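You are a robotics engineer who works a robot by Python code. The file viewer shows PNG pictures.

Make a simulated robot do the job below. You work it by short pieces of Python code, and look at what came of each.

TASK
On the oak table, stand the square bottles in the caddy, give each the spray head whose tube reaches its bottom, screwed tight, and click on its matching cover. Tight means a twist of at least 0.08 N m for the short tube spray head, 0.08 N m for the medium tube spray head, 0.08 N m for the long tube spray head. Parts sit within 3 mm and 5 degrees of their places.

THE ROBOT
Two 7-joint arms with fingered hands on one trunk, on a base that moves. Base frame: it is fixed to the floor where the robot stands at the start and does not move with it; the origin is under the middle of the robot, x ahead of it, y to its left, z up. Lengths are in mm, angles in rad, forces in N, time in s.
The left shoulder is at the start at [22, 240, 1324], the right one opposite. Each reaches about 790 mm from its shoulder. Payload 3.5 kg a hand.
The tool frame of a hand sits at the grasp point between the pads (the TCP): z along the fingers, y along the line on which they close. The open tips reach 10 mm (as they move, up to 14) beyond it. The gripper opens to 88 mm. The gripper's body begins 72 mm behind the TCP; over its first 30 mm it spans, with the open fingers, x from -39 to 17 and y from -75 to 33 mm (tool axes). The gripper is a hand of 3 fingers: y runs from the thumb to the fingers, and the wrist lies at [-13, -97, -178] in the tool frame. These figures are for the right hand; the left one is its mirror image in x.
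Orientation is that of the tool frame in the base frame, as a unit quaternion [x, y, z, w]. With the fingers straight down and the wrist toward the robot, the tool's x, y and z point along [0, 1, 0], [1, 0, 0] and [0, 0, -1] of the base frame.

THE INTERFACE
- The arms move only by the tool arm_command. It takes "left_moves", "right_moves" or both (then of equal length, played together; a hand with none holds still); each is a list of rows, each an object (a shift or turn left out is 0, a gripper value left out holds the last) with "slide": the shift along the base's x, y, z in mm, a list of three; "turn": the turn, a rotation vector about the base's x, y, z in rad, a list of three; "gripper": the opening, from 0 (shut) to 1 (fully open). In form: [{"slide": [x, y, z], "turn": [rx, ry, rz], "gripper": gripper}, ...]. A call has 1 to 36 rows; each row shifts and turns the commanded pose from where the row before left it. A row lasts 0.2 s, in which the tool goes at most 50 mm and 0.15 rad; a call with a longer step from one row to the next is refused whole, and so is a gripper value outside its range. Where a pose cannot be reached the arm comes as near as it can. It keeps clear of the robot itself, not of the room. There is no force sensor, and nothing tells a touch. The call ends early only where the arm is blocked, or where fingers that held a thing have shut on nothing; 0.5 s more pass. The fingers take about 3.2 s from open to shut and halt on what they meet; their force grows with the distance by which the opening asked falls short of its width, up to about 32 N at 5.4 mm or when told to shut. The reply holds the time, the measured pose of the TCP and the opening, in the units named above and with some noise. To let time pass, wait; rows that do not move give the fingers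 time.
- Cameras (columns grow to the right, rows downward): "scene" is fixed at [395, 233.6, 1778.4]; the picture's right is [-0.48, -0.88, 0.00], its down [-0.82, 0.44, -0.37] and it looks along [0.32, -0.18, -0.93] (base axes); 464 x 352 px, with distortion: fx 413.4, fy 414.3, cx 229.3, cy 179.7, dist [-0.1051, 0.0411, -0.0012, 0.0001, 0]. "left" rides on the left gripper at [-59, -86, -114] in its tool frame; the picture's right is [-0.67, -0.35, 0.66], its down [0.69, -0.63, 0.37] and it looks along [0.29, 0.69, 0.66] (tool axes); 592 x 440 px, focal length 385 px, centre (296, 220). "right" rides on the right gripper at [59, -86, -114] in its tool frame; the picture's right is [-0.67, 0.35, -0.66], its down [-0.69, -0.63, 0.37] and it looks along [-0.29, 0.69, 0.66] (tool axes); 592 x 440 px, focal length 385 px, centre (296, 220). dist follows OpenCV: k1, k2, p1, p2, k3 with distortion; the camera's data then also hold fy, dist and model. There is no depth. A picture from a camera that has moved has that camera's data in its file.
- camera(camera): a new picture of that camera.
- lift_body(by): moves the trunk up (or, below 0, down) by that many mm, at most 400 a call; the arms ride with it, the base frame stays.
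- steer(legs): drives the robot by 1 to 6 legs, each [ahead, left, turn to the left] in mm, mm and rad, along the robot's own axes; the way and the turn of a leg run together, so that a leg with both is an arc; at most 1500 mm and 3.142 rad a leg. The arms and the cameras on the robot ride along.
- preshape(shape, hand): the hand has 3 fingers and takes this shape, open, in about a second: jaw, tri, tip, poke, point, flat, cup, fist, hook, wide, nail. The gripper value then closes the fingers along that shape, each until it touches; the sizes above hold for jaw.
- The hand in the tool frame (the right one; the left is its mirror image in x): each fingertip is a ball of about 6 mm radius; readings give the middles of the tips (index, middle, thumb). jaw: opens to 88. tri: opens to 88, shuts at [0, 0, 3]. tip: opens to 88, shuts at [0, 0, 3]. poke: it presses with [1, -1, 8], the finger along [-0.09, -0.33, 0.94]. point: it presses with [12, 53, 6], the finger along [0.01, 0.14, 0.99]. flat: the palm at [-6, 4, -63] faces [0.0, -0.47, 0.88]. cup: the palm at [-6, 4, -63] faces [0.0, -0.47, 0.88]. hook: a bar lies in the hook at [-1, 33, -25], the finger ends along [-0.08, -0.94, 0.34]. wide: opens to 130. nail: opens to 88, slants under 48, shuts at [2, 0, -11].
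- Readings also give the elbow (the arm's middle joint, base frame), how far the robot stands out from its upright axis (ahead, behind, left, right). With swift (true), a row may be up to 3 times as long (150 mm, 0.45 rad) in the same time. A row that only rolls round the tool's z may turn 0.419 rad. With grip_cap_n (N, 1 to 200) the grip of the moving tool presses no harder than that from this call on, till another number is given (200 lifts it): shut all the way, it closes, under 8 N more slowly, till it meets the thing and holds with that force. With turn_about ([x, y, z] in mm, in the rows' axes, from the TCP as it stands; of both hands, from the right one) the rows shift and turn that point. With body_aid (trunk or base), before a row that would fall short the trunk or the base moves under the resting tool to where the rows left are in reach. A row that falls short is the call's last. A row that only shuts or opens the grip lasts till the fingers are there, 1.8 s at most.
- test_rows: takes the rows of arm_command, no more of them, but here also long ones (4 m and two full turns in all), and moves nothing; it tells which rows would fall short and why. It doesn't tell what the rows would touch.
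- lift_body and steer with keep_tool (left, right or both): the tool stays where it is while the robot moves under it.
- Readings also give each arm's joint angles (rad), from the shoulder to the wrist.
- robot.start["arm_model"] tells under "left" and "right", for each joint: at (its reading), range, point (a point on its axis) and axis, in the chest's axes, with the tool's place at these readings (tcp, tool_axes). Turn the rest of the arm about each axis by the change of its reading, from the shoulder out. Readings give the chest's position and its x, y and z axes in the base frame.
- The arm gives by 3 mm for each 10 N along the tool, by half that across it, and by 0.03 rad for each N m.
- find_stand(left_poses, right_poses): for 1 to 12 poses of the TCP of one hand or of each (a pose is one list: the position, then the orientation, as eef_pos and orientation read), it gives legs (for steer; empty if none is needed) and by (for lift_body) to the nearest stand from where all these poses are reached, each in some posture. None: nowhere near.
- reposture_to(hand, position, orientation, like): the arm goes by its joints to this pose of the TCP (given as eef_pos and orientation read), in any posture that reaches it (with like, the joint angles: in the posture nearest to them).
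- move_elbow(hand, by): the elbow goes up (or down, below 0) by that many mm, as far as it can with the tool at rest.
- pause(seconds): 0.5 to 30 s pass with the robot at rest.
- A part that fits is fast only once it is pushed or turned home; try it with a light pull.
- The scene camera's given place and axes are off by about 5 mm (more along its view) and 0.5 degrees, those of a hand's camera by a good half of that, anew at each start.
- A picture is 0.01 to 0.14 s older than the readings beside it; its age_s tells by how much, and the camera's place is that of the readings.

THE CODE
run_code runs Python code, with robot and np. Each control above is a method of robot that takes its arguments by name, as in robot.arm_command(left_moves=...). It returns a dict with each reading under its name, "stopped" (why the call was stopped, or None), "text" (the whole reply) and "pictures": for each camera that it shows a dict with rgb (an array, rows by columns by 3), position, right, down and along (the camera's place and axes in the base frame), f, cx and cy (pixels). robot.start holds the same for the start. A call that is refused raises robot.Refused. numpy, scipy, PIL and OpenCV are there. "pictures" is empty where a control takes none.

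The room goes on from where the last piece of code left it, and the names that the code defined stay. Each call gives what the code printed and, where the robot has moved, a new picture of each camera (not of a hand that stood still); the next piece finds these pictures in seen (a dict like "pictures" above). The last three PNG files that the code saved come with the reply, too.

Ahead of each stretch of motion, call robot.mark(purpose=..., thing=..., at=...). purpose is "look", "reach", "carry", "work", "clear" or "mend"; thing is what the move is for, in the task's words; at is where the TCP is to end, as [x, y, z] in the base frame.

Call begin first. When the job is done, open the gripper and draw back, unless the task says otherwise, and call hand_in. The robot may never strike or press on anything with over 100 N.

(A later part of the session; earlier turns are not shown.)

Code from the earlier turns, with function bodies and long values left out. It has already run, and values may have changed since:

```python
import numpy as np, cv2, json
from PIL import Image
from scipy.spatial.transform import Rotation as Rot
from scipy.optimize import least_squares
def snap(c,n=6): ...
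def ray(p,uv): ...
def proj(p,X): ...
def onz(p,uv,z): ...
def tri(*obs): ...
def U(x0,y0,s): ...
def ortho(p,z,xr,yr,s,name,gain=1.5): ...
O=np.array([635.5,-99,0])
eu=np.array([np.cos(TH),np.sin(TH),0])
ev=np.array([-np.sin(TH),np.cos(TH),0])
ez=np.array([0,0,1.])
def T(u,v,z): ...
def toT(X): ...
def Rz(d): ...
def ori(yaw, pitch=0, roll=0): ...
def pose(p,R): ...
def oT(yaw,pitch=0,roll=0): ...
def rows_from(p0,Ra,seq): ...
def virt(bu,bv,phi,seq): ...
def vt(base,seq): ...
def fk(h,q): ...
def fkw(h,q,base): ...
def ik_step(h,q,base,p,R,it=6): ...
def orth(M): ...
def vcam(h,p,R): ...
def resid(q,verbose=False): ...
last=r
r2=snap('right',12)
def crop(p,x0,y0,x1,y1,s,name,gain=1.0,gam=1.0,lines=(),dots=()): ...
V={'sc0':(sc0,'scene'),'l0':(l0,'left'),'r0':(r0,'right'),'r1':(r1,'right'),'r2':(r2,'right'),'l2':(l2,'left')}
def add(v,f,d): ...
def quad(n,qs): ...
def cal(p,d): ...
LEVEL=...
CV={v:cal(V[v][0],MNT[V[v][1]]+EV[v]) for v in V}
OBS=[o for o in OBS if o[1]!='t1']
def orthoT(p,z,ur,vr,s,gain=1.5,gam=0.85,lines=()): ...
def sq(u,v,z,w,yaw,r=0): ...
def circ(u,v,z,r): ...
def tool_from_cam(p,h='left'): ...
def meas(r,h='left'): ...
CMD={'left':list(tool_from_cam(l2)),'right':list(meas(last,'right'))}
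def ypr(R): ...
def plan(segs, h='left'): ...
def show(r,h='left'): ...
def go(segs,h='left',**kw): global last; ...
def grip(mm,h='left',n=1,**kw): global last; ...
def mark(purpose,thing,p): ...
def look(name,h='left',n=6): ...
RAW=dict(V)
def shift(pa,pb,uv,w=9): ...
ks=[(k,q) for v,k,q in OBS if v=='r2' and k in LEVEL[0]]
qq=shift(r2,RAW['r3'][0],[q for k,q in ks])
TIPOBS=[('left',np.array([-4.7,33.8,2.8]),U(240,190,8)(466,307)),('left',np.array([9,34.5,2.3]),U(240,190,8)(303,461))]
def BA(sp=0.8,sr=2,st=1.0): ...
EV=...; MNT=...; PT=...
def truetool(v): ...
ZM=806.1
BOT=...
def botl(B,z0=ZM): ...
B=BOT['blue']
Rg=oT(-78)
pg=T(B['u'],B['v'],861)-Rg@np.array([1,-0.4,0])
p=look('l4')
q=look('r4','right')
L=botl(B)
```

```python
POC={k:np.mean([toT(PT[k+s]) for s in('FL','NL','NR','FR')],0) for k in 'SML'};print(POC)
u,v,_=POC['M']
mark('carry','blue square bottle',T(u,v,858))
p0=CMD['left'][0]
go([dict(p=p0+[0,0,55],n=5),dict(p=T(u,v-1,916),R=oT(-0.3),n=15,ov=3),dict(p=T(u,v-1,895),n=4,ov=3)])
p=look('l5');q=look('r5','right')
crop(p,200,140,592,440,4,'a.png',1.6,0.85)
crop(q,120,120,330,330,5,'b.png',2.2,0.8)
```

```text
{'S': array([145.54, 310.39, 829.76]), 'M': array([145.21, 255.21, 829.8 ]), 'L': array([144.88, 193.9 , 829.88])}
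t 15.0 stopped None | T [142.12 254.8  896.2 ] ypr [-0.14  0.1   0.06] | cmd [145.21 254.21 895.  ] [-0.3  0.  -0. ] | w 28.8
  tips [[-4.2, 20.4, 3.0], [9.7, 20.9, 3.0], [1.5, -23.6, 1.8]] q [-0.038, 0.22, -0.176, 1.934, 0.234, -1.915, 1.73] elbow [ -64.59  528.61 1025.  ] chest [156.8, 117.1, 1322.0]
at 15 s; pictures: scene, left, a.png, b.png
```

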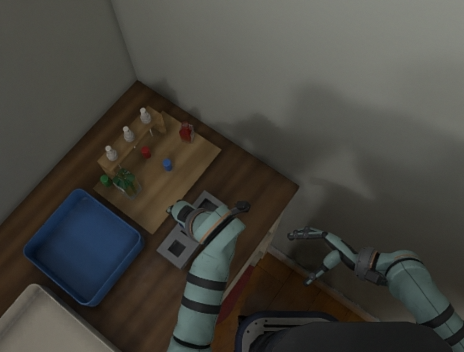

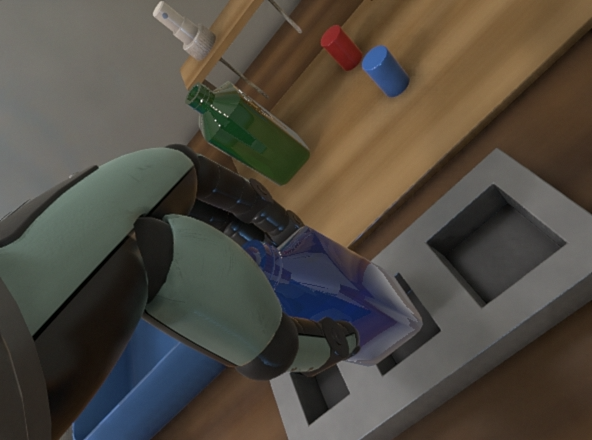

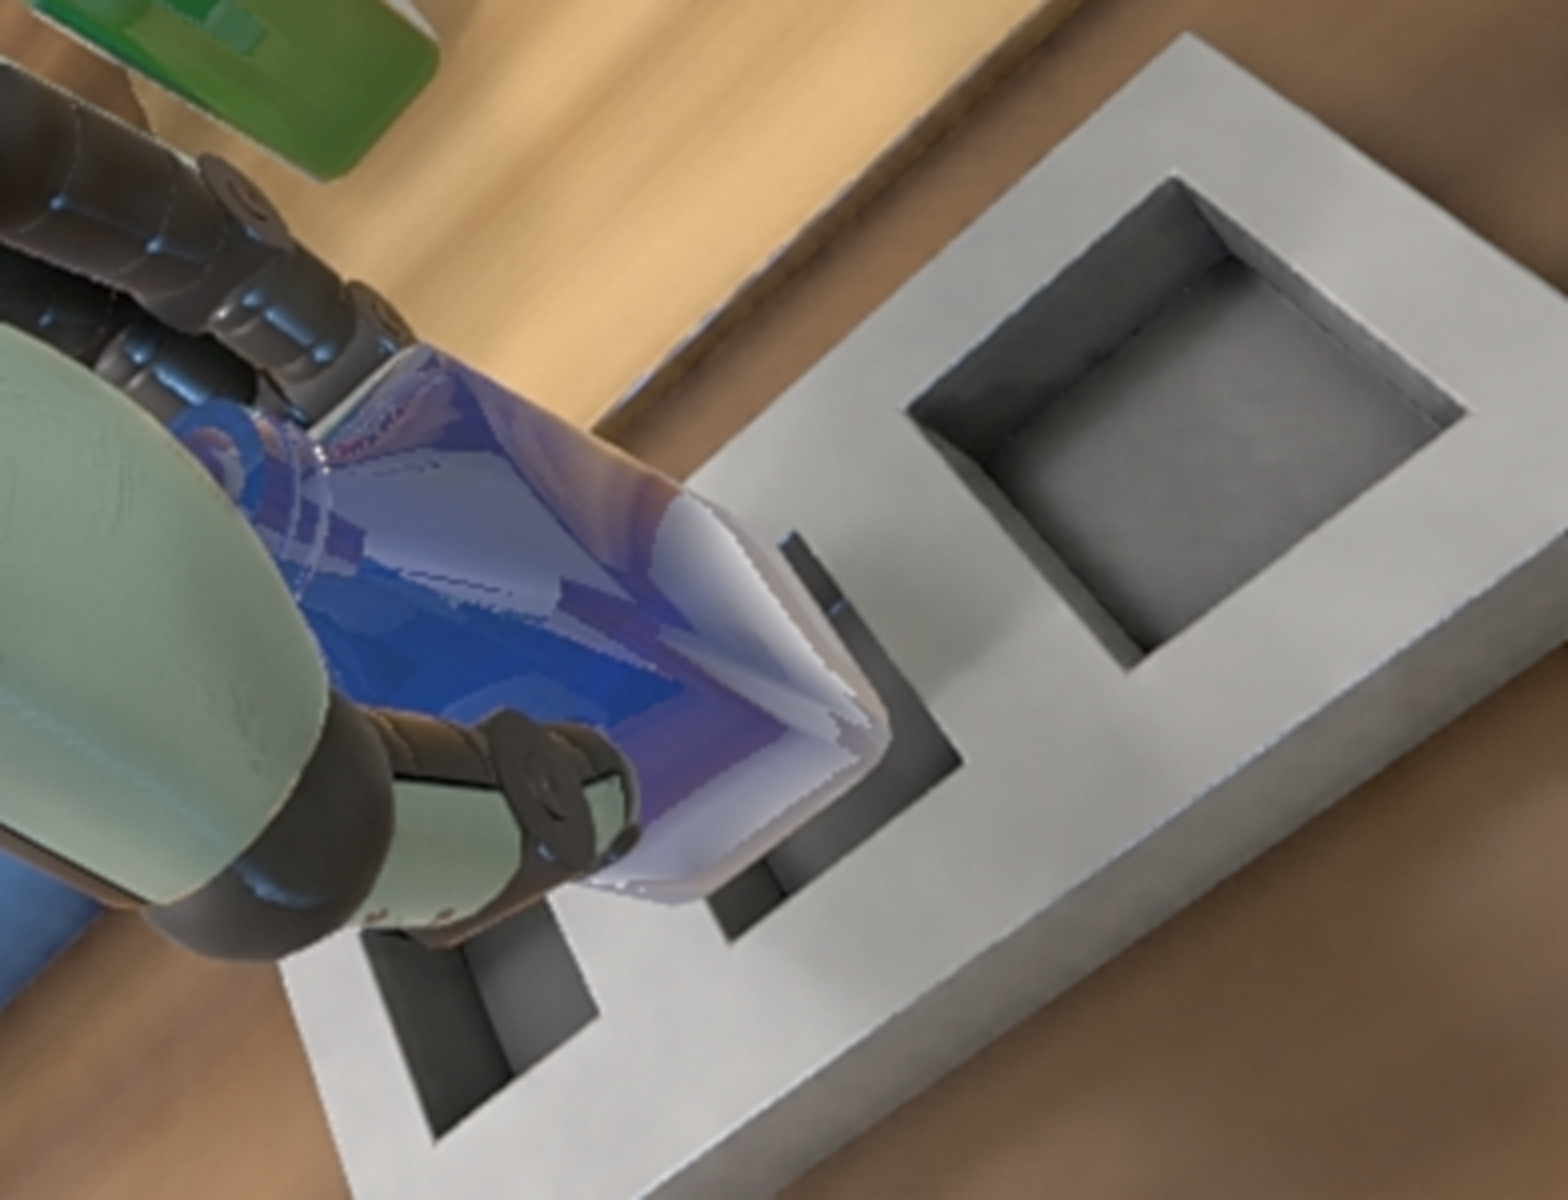

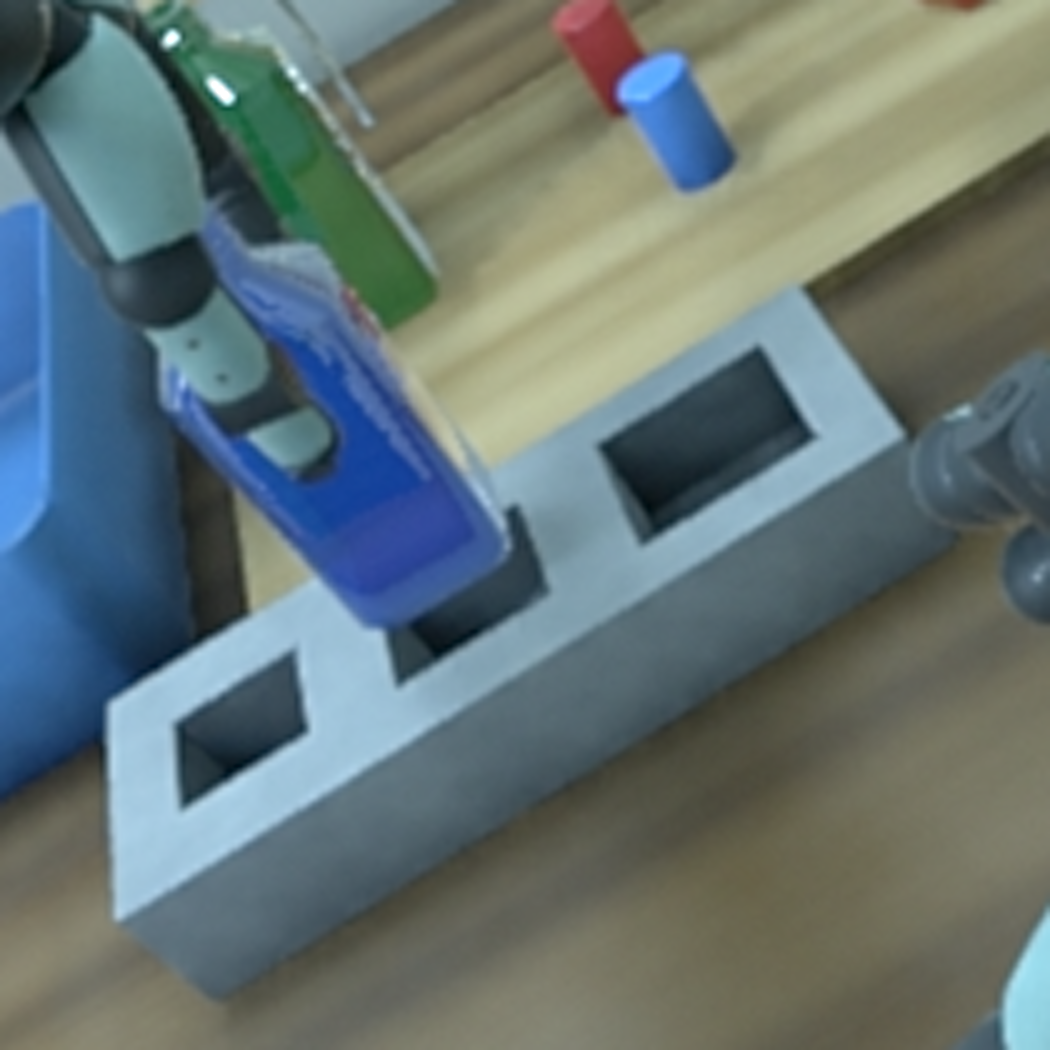

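```python
from scipy.spatial import ConvexHull
from scipy.ndimage import map_coordinates, gaussian_filter1d
V['l5']=RAW['l5'];V['r5']=RAW['r5']
add('l5',U(200,140,4),{**quad('L',[(902,410),(1128,675),(1470,411),(1175,171)]),**quad('M',[None,(729,945),(965,762),(795,529)]),**quad('S',[None,(435,1144),(601,1015),None]),'cadFR':(1188,30)})
add('r5',U(120,120,5),{**quad('cad',[(107,702),(115,923),(908,435),(799,282)]),**quad('S',[(173,720),(180,811),(308,731),(296,650)]),**quad('M',[None,(398,687),(550,592),(519,503)]),**quad('L',[(598,446),(642,545),(819,436),(761,345)]),'bluecov':(653,78),'redcov':(582,10)})
crop(RAW['l5'][0],140,0,430,200,5,'a.png',1.6,0.85)
print(RAW['r5'][0]['position'],RAW['r4'][0]['position'],last['robot x, y, heading'])
```

```text
[ 374.3  -23.9 1058.7] [ 375.6  -24.7 1058.1] [181.7, 102.5, -0.519]
at 15 s; pictures: a.png
```

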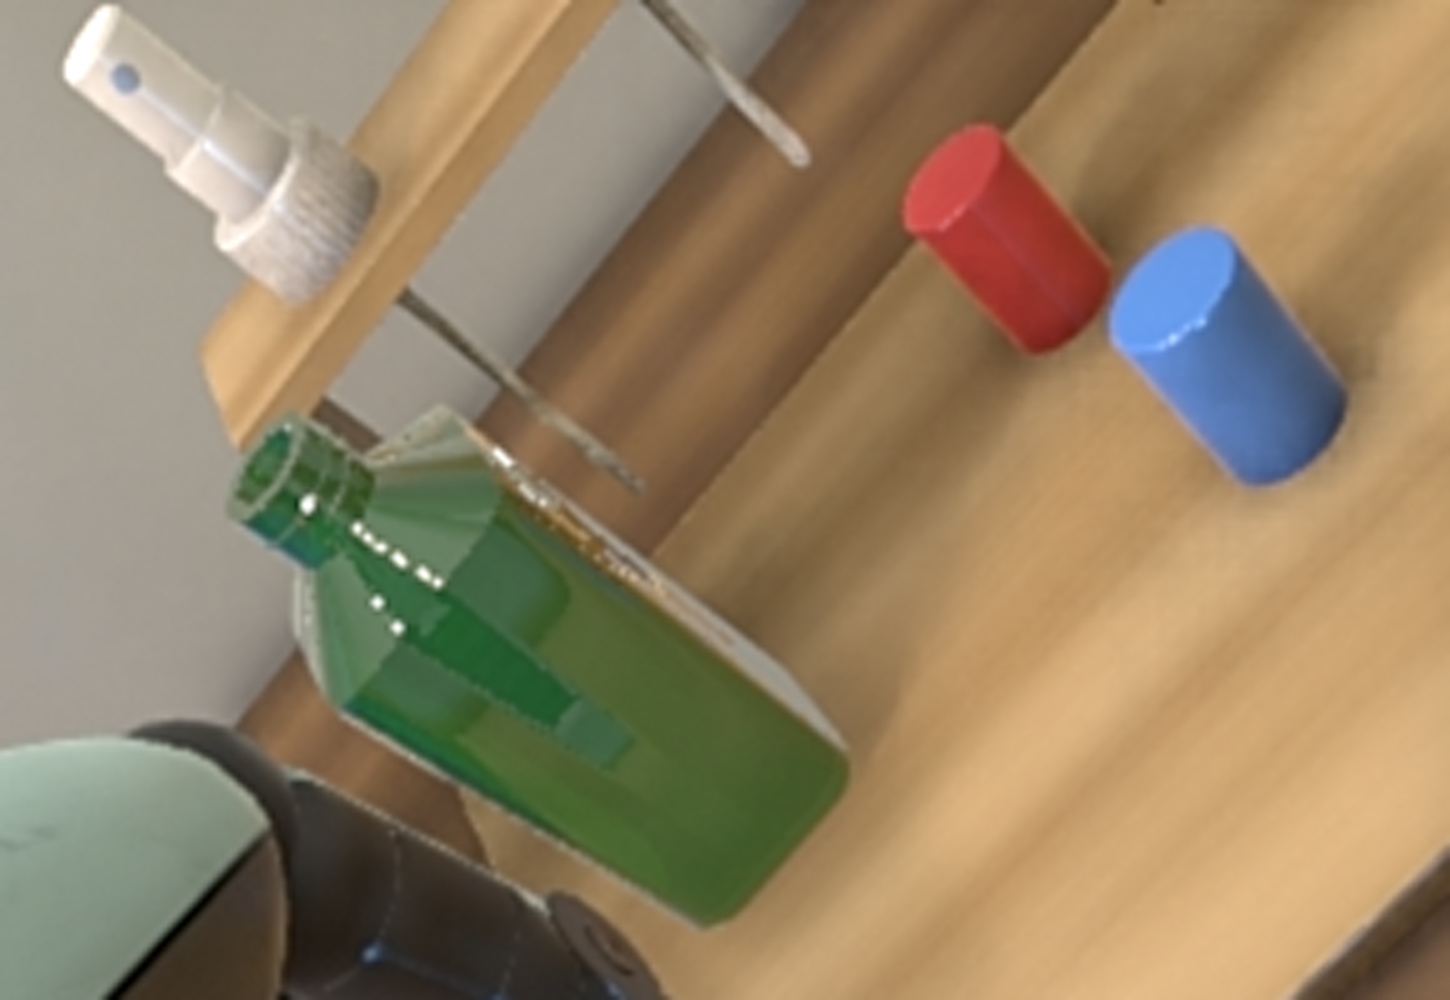

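```python
add('l5',U(140,0,5),{'h1':(90,44),'t2':(803,162),'t1':(643,490),'redcov':(954,180),'bluecov':(1172,289),'greenneck':(266,466),'rackFL':(198,349)})
add('r2',U(130,20,6),{'t1':(383,749)});add('r5',U(120,120,5),{'t1':(370,127)})
MNT,EV,PT=BA(sp=0.9,st=1.5)
print(MNT);[print('  ',k,v) for k,v in EV.items()]
for k,v in PT.items(): print(k,toT(v),end='; ')
CV.update({v:cal(V[v][0],MNT[V[v][1]]+EV[v]) for v in V})
print('\ntool',toT(truetool('l5')[0]),ypr(truetool('l5')[1]))
POC={k:np.mean([toT(PT[k+s]) for s in('FL','NL','NR','FR')],0) for k in 'SML'};print(POC)
def ring(w,r,z):
    return np.array([Rz(90*k)@np.array([w/2-r+r*np.cos(t),w/2-r+r*np.sin(t),z]) for k in range(4) for t in np.linspace(0,np.pi/2,6)])
def place(P,x):
    R=Rot.from_rotvec(np.radians([x[4],x[5],0])).as_matrix()@Rz(x[3]);Q=P@R.T+x[:3]
    return O+Q@np.array([eu,ev,ez])
def body(w,h,r=4,ch=1.2): return np.r_[ring(w-2*ch,max(r-ch,.5),0),ring(w,r,ch),ring(w,r,h-22)]
def hulld(p,X,uv):
    H=ConvexHull(proj(p,X)).equations
    return (np.asarray(uv)@H[:,:2].T+H[:,2]).max(1)
def edgepts(p,f,segs,half=2.0,step=2.5):
    # sub-pixel edge points near hand-drawn segments
    out=[]
    for s in segs:
        A,Bp=f(*s[:2]),f(*s[2:]);d=Bp-A;n=np.array([-d[1],d[0]])/np.linalg.norm(d);ts=np.arange(-half,half+.01,.1)
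        for k in np.linspace(0,1,max(2,int(np.linalg.norm(d)/step))):
            c0=A+k*d;P=c0+ts[:,None]*n
            pr=np.array([map_coordinates(p['rgb'][...,ch],[P[:,1],P[:,0]],order=1) for ch in range(3)])
            g=np.linalg.norm(gaussian_filter1d(pr,5,axis=1,order=1,mode='nearest'),axis=0);i=g.argmax()
            out.append(P[i])
    return np.array(out)
def linepts(f,segs,n=4): return np.array([f(*s[:2])*(1-k)+f(*s[2:])*k for s in segs for k in np.linspace(0,1,n)])
def fitbot(obs,x0,h,sig=(3,3,3,3,1.5,1.5,1,1)):
    x0=np.array(x0,float)
    def f(x): return np.r_[np.concatenate([hulld(p,place(body(x[6],h,x[7]),x),uv)/0.4 for p,uv in obs]),(x-x0)/np.array(sig)]
    r=least_squares(f,x0,loss='soft_l1')
    print('fit u v z yaw tu tv w r',r.x,'sd',np.sqrt(np.diag(np.linalg.inv(r.jac.T@r.jac))),'rms px',round(r.fun[:-8].std()*.4,2))
    return r.x
def botlines(x,h): 
    Ls=[place(np.r_[q,q[:1]],x) for q in(ring(x[6],x[7],1.2),ring(x[6],x[7],h-22),ring(19,9.49,h))]
    return Ls
sl=[(450,357,600,436),(730,520,870,698),(865,770,715,890),(660,903,590,887)]
sr=[(180,420,345,605),(395,622,490,572),(490,480,400,340)]
for fn in (lambda p,f,s:linepts(f,s),edgepts):
    ob=[(CV['l5'],fn(CV['l5'],U(200,140,4),sl)),(CV['r5'],fn(CV['r5'],U(120,120,5),sr))]
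    xb=fitbot(ob,[143,255,842.5,0,0,0,34.5,4],88.5)
crop(CV['l5'],230,210,450,390,6,'a.png',1.6,0.85,lines=botlines(xb,88.5))
crop(CV['r5'],130,140,250,270,8,'b.png',2.2,0.8,lines=botlines(xb,88.5))
```

```text
rms 0.2756120183031209 max 0.880851529752718 tips [-0.46  0.77 -0.73 -0.01]
mount sd [0.55 0.51 1.04 1.77 1.78 1.72 0.93 0.97 1.07 1.65 1.64 1.57]
{'scene': array([ 0.77, -1.43,  4.1 , -3.96,  0.14,  6.7 ]), 'left': array([-1.71,  0.67, -0.77, -0.07, -1.4 ,  1.85]), 'right': array([-3.46, -2.48,  0.62,  0.56,  3.26, -2.47])}
   sc0 [ 0.04 -0.07  0.07 -0.32  0.01  0.55]
   l0 [-0.02  0.29 -1.11  0.31  0.16 -0.62]
   r0 [ 0.03 -0.43 -0.56  2.35 -0.44  0.22]
   r1 [ 0.02  0.32  0.21 -1.38  0.4   0.79]
   r2 [-0.03 -0.18  0.29 -1.62 -0.95 -0.35]
   l2 [0.03 0.56 1.06 0.27 0.16 2.62]
   l3 [-0.1  -1.1  -0.46 -1.34 -0.06 -0.62]
   r3 [-0.49 -0.06 -0.21 -0.85  0.44 -1.1 ]
   l5 [ 0.79 -0.26  0.45  1.27  0.21 -0.96]
   r5 [ 0.03  0.03  0.35  1.64  1.37 -0.17]
LFL [165.2  216.1  831.48]; LFR [164.93 173.02 831.5 ]; LNL [121.98 216.53 831.84]; LNR [121.94 173.43 831.84]; MFL [162.05 274.3  831.44]; MFR [162.38 237.1  831.38]; MNL [125.63 274.42 831.64]; MNR [125.52 237.48 831.65]; SFL [159.81 326.1  831.47]; SFR [158.92 295.42 831.34]; SNL [128.92 326.34 831.56]; SNR [128.76 295.29 831.52]; bluecov [295.87 158.08 840.86]; blueneck [254.96 105.5  896.03]; cadFL [180.17 342.46 831.64]; cadFR [179.18 158.66 831.32]; cadNL [108.18 342.79 831.39]; cadNLb [109.92 342.22 798.75]; cadNR [107.59 159.03 831.41]; cadNRb [107.36 159.45 801.71]; greencov [394.17 281.86 840.9 ]; greenneck [332.97 261.48 911.96]; h1 [381.22 236.97 951.14]; h2 [380.87 176.78 951.21]; h3 [380.73 116.9  951.26]; matFL [416.35 315.92 807.81]; matFR [415.34  37.26 807.77]; matNL [216.91 317.22 807.73]; matNR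 [216.25  38.21 807.73]; rackFL [403.23 268.2  907.94]; rackFR [403.32  84.93 907.85]; rackNR [359.56  84.9  907.7 ]; redcov [362.39 162.91 841.02]; redneck [308.87  62.39 879.8 ]; t1 [386.58 237.32 835.38]; t2 [381.24 177.06 854.19]; t3 [378.7  117.95 825.06]; 
tool [143.44 253.76 895.92] [-0.14  0.22  0.  ]
{'S': array([144.1 , 310.79, 831.47]), 'M': array([143.89, 255.83, 831.53]), 'L': array([143.51, 194.77, 831.67])}
fit u v z yaw tu tv w r [143.76 255.94 843.67  -0.62   1.39  -0.84  34.49   3.29] sd [0.34 0.29 0.49 0.64 0.53 1.14 0.46 0.83] rms px 0.76
fit u v z yaw tu tv w r [144.18 256.73 843.48  -0.02   2.75  -2.62  35.24   5.07] sd [0.25 0.2  0.38 0.33 0.44 1.01 0.42 0.82] rms px 0.88
at 15 s; pictures: a.png, b.png
```

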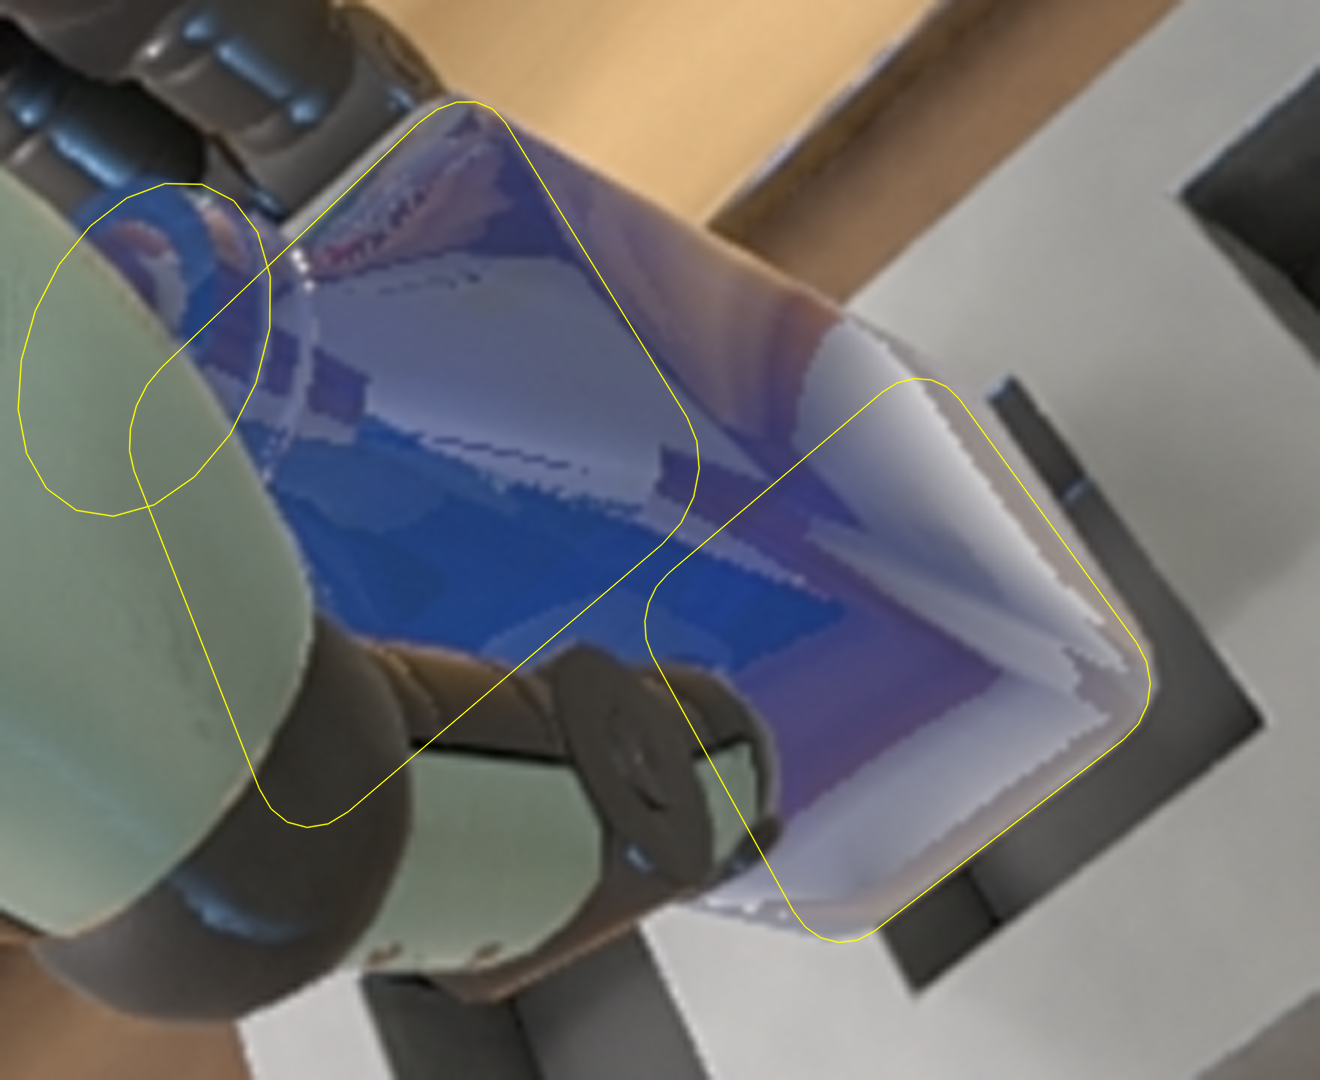

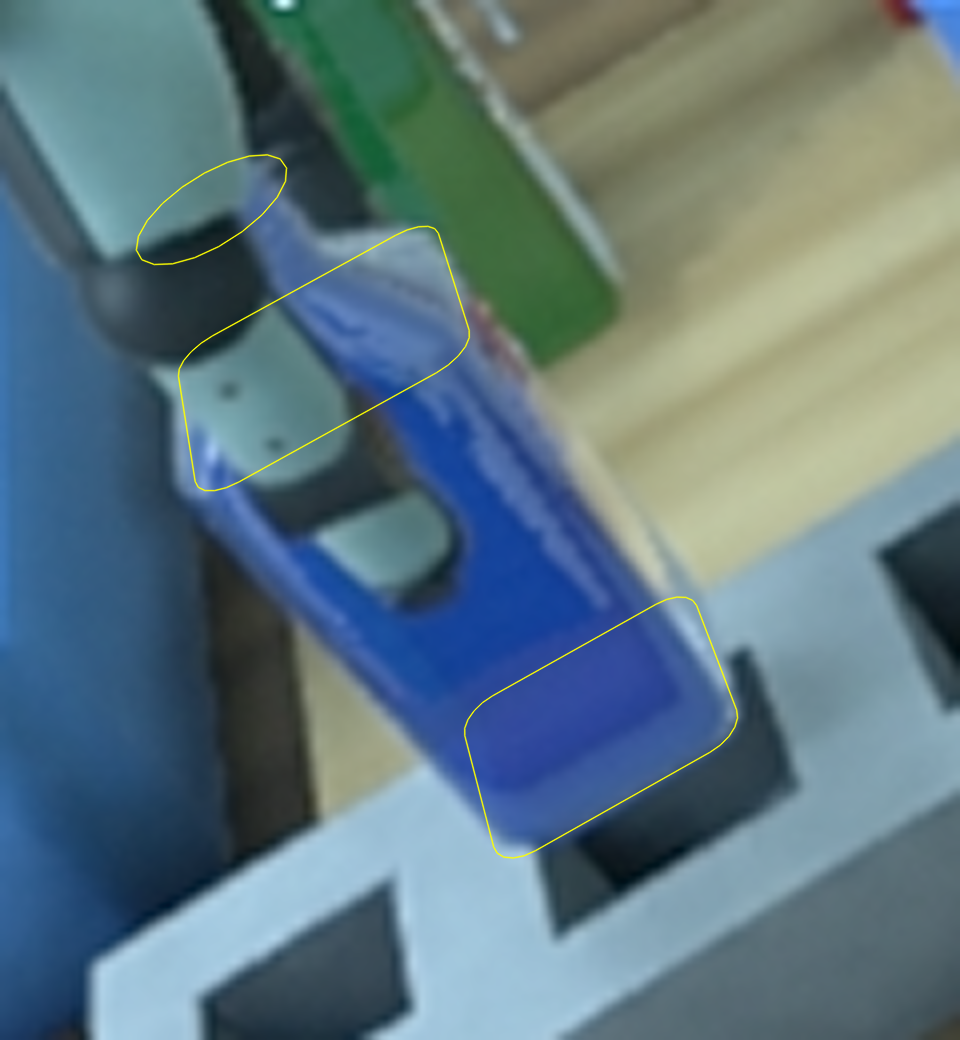

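```python
def vert(p,uv,u,v):
    zs=np.arange(780,1100,.1);e=np.linalg.norm(proj(p,T(u,v,0)+zs[:,None]*ez)-uv,axis=1);return round(zs[e.argmin()],1),round(e.min(),1)
print('floor',vert(CV['l5'],U(200,140,4)(1232,252),164.9,173),vert(CV['l5'],U(200,140,4)(985,462),165.2,216.1))
def body(w,h,r=4,ch=1.0): return np.r_[ring(w-2*ch,max(r-ch,.5),0),ring(w,r,4),ring(w,r,h-22)]
ob=[(CV['l5'],linepts(U(200,140,4),sl)),(CV['r5'],linepts(U(120,120,5),sr))]
xb=fitbot(ob,[143,255,842.5,0,0,0,34.5,4],88.5,sig=(3,3,3,3,.3,.3,1,1))
CMD['left']=list(truetool('l5'))
d=POC['M']-xb[:3];print(d)
if np.hypot(*d[:2])<1.5:
    go([dict(p=CMD['left'][0]+d[0]*eu+d[1]*ev+(d[2]-2)*ez,n=4)])
    p=look('l6');q=look('r6','right')
    crop(p,200,140,592,440,4,'a.png',1.6,0.85)
    crop(q,120,120,330,330,5,'b.png',2.2,0.8)
```

```text
floor (np.float64(807.9), np.float64(0.5)) (np.float64(807.1), np.float64(1.7))
fit u v z yaw tu tv w r [143.08 255.21 844.03  -0.56   0.47   0.05  34.72   3.64] sd [0.27 0.27 0.47 0.59 0.3  0.29 0.39 0.72] rms px 0.7
[  0.81   0.62 -12.5 ]
t 16.3 stopped None | T [143.66 254.3  881.1 ] ypr [-0.14  0.1   0.06] | cmd [144.25 254.38 881.42] [-0.14  0.22  0.  ] | w 28.8
  tips [[-4.2, 20.4, 3.0], [9.7, 20.9, 3.0], [1.5, -23.6, 1.8]] q [-0.042, 0.232, -0.192, 1.89, 0.211, -1.859, 1.74] elbow [ -63.02  534.28 1028.7 ] chest [156.8, 117.1, 1322.0]
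at 16 s; pictures: scene, left, a.png, b.png
```

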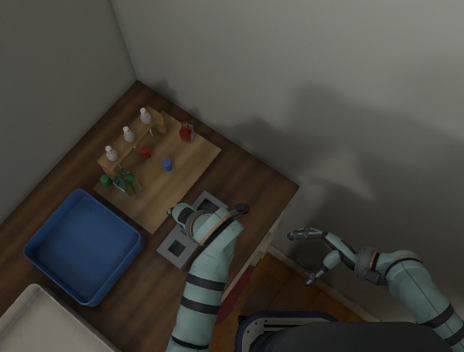

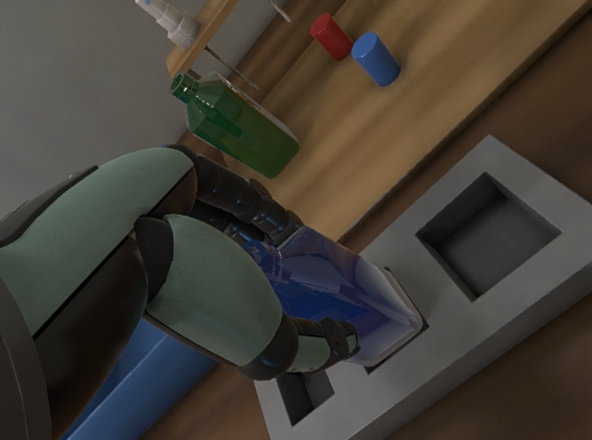

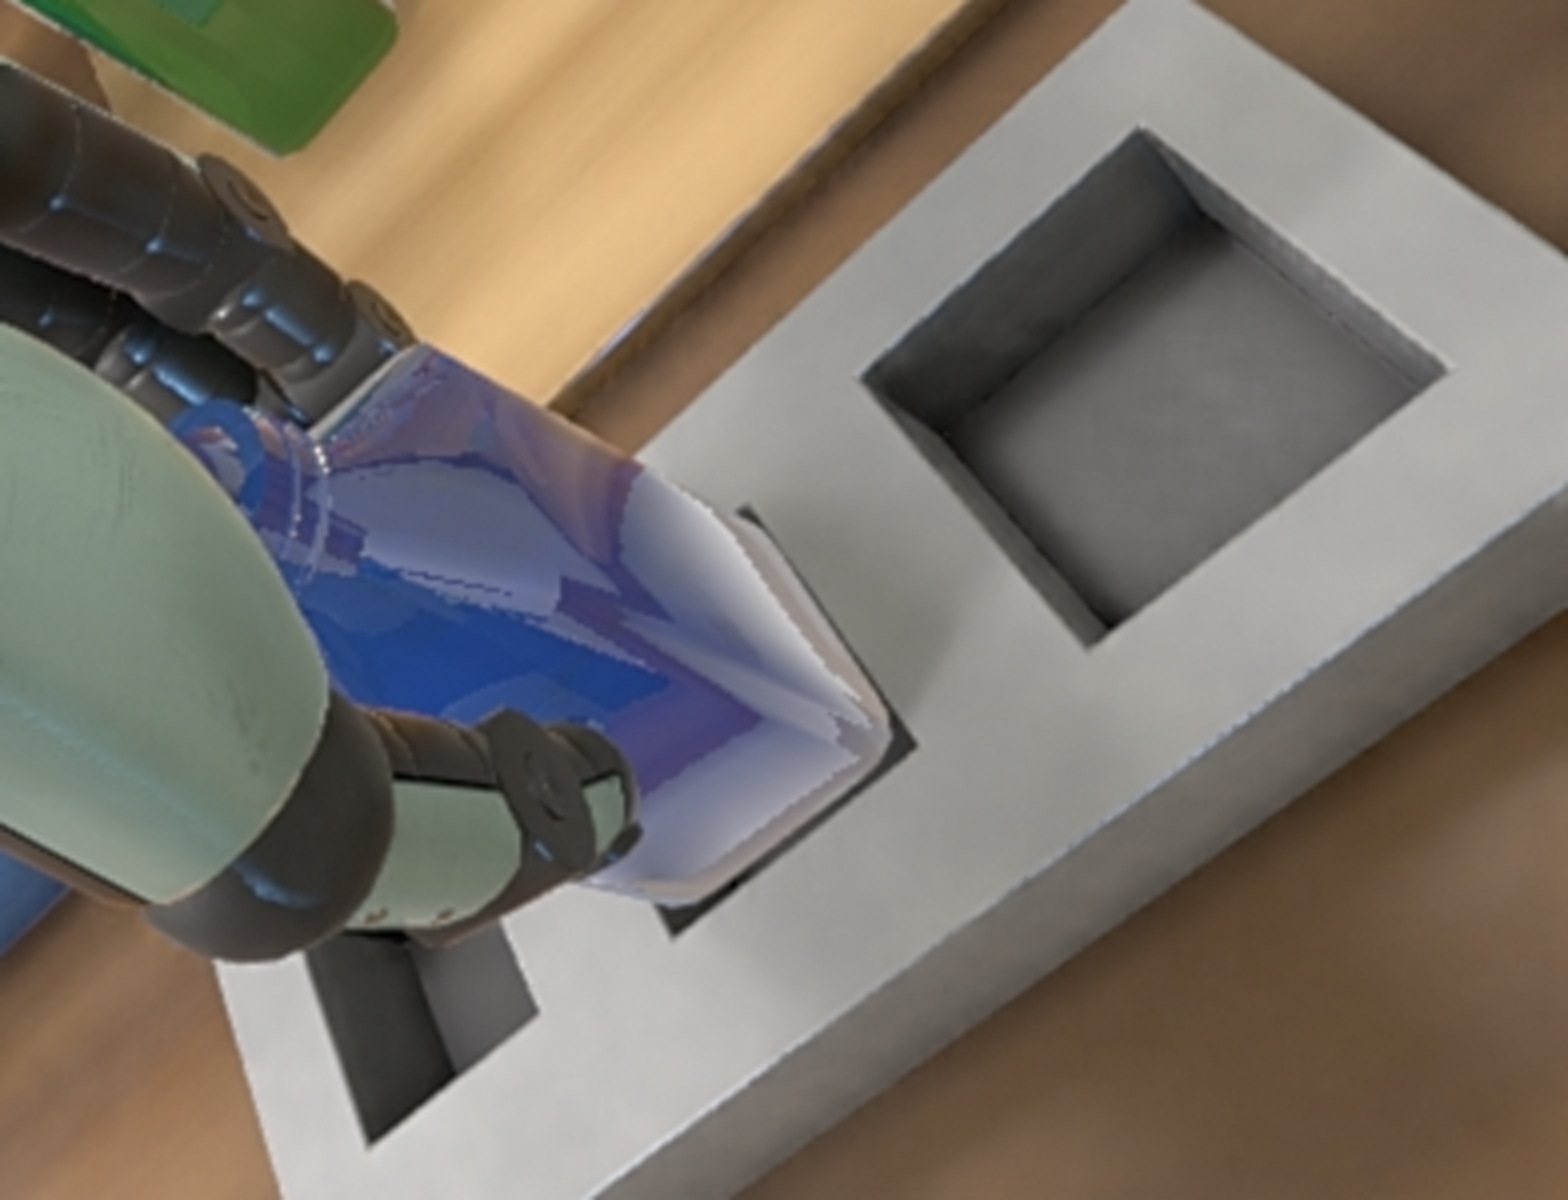

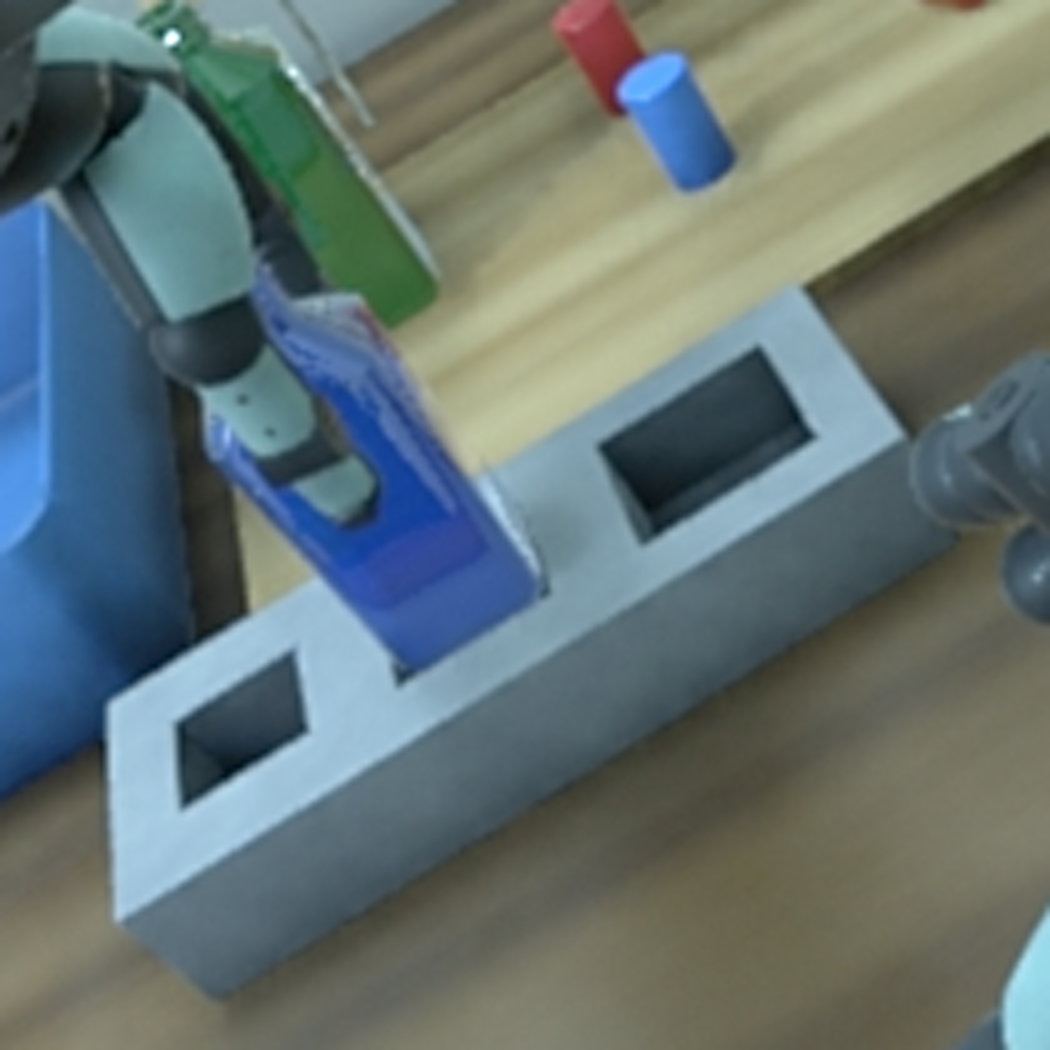

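```python
go([dict(p=CMD['left'][0]-0.4*eu+0.3*ev-22.2*ez,n=5)])
p=look('l7');q=look('r7','right')
print('bottle shift in hand px',shift(CV['l6'],p,[(304,226),(258,243),(279,250)],5)-[(304,226),(258,243),(279,250)])
crop(p,200,140,592,440,3,'a.png',1.6,0.85)
crop(q,120,120,330,330,4,'b.png',2.2,0.8)
```

```text
t 17.5 stopped None | T [143.12 254.11 860.1 ] ypr [-0.14  0.25  0.03] | cmd [143.85 254.68 859.22] [-0.14  0.22  0.  ] | w 28.8
  tips [[-4.2, 20.4, 3.0], [9.7, 20.9, 3.0], [1.5, -23.6, 1.8]] q [-0.047, 0.244, -0.22, 1.822, 0.173, -1.778, 1.756] elbow [ -61.04  536.11 1026.7 ] chest [156.6, 117.3, 1322.1]
bottle shift in hand px [[-0.49 -0.29]
 [-0.27  0.39]
 [-0.64  0.06]]
at 17 s; pictures: scene, left, a.png, b.png
```

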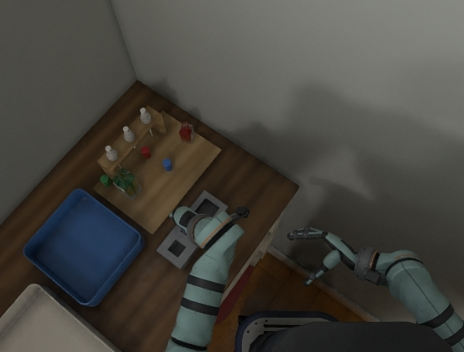

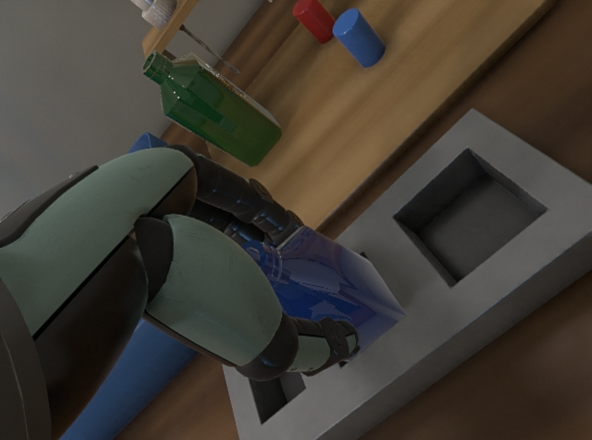

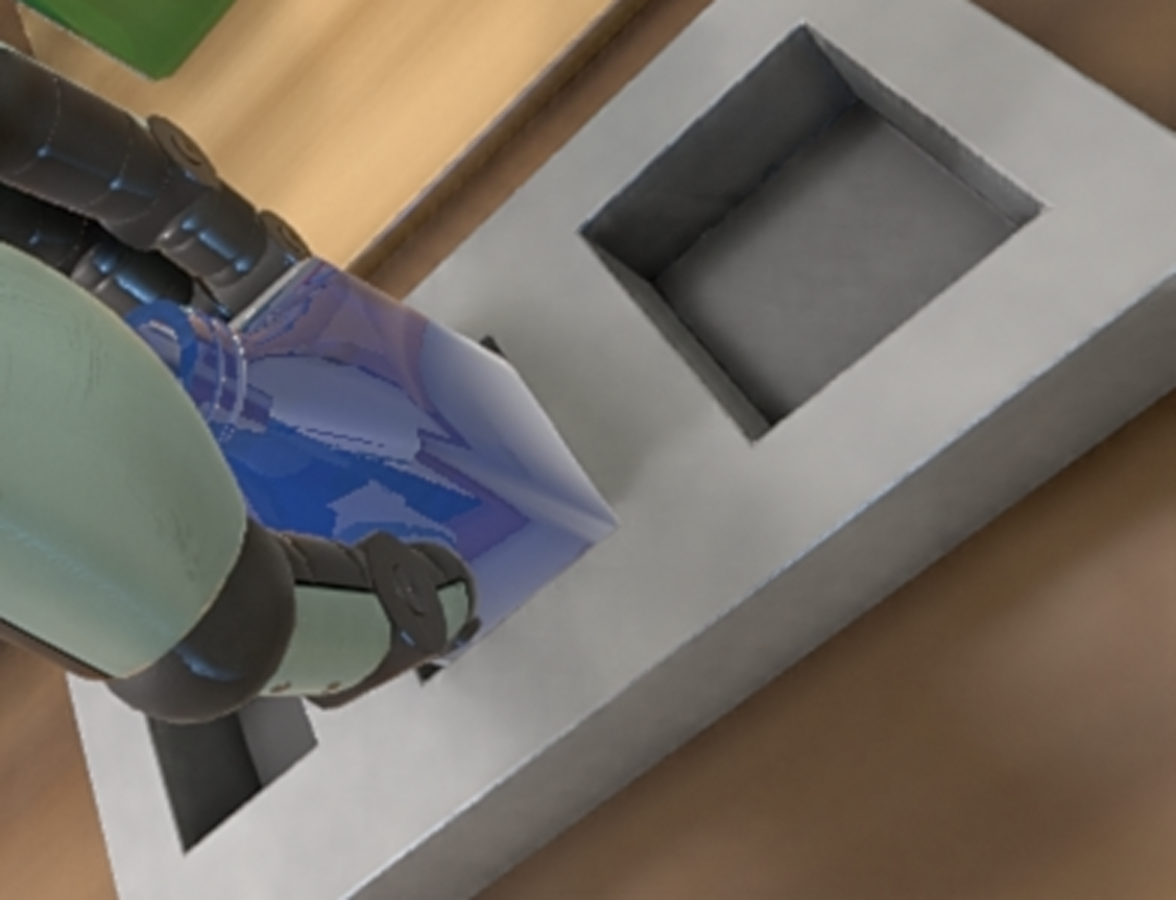

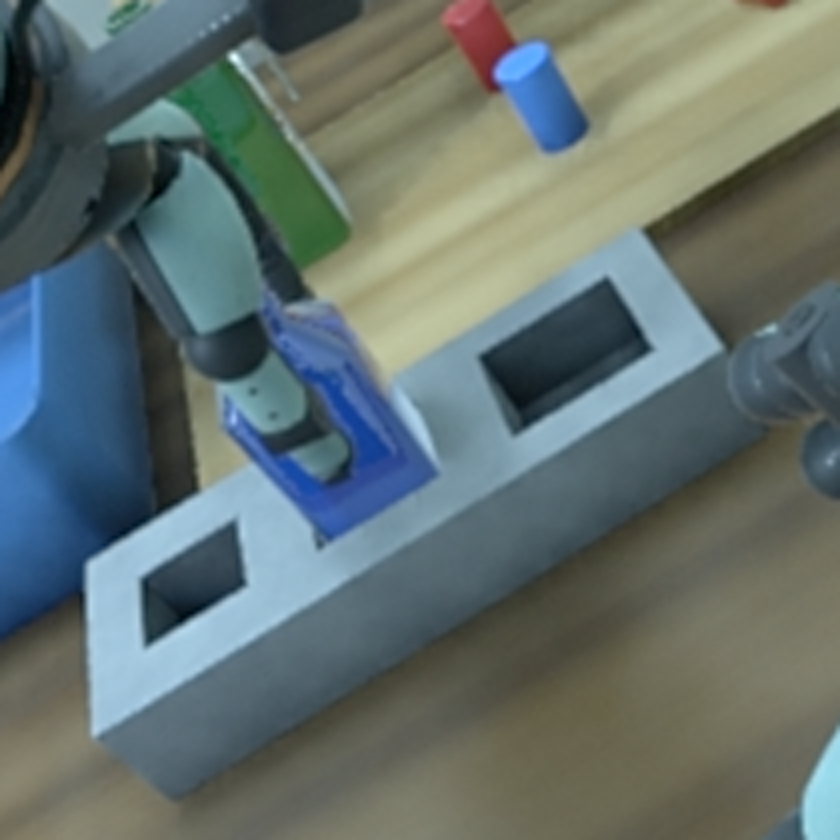

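```python
ZM=807.7
def setb(n,k): BOT[n].update(u=toT(PT[k])[0],v=toT(PT[k])[1])
setb('red','redneck');setb('green','greenneck')
def botl(B,z0=ZM): return [sq(B['u'],B['v'],z0+1,B['w'],B['yaw'],4),sq(B['u'],B['v'],z0+B['h']-22,B['w'],B['yaw'],4),circ(B['u'],B['v'],z0+B['h'],9.5)]
p0=CMD['left'][0];B=BOT['red']
mark('clear','blue square bottle',p0+[0,0,62])
grip(48)
mark('reach','red square bottle',T(B['u'],B['v'],849))
go([dict(p=p0+[0,0,62],n=5),dict(p=T(B['u']-1,B['v']-0.5,921),R=oT(-65),n=13,ov=2),dict(p=T(B['u']-1,B['v']-0.5,902),n=4,ov=3)])
p=look('l8');q=look('r8','right')
crop(p,200,150,520,400,4,'a.png',1.8,0.85,lines=botl(B),dots=[np.array(list(PT.values()))])
crop(q,220,20,380,170,7,'b.png',2.2,0.8,lines=botl(B),dots=[np.array(list(PT.values()))])
print(toT(tool_from_cam(RAW['l8'][0])[0]))
```

```text
t 18.7 stopped None | T [143.48 253.94 860.2 ] ypr [-0.14  0.1   0.06] | cmd [143.85 254.68 859.22] [-0.14  0.22  0.  ] | w 47.6
  tips [[-4.7, 30.5, 3.3], [10.1, 30.4, 2.8], [-0.5, -30.6, 3.0]] q [-0.047, 0.244, -0.22, 1.82, 0.173, -1.777, 1.756] elbow [ -61.04  536.11 1026.7 ] chest [156.7, 117.2, 1322.0]
t 22.4 stopped None | T [308.32  61.43 901.6 ] ypr [-65.14  -0.15  -0.06] | cmd [307.87  61.89 902.  ] [-65.  -0.   0.] | w 47.9
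  tips [[-4.7, 30.5, 3.3], [10.1, 30.4, 2.8], [-0.5, -30.6, 3.0]] q [0.764, 0.524, -0.37, 0.696, 1.101, -0.88, -0.012] elbow [ 104.56  371.89 1152.  ] chest [159.8, 117.3, 1321.8]
[307.62  61.66 901.67]
at 22 s; pictures: scene, left, a.png, b.png
```

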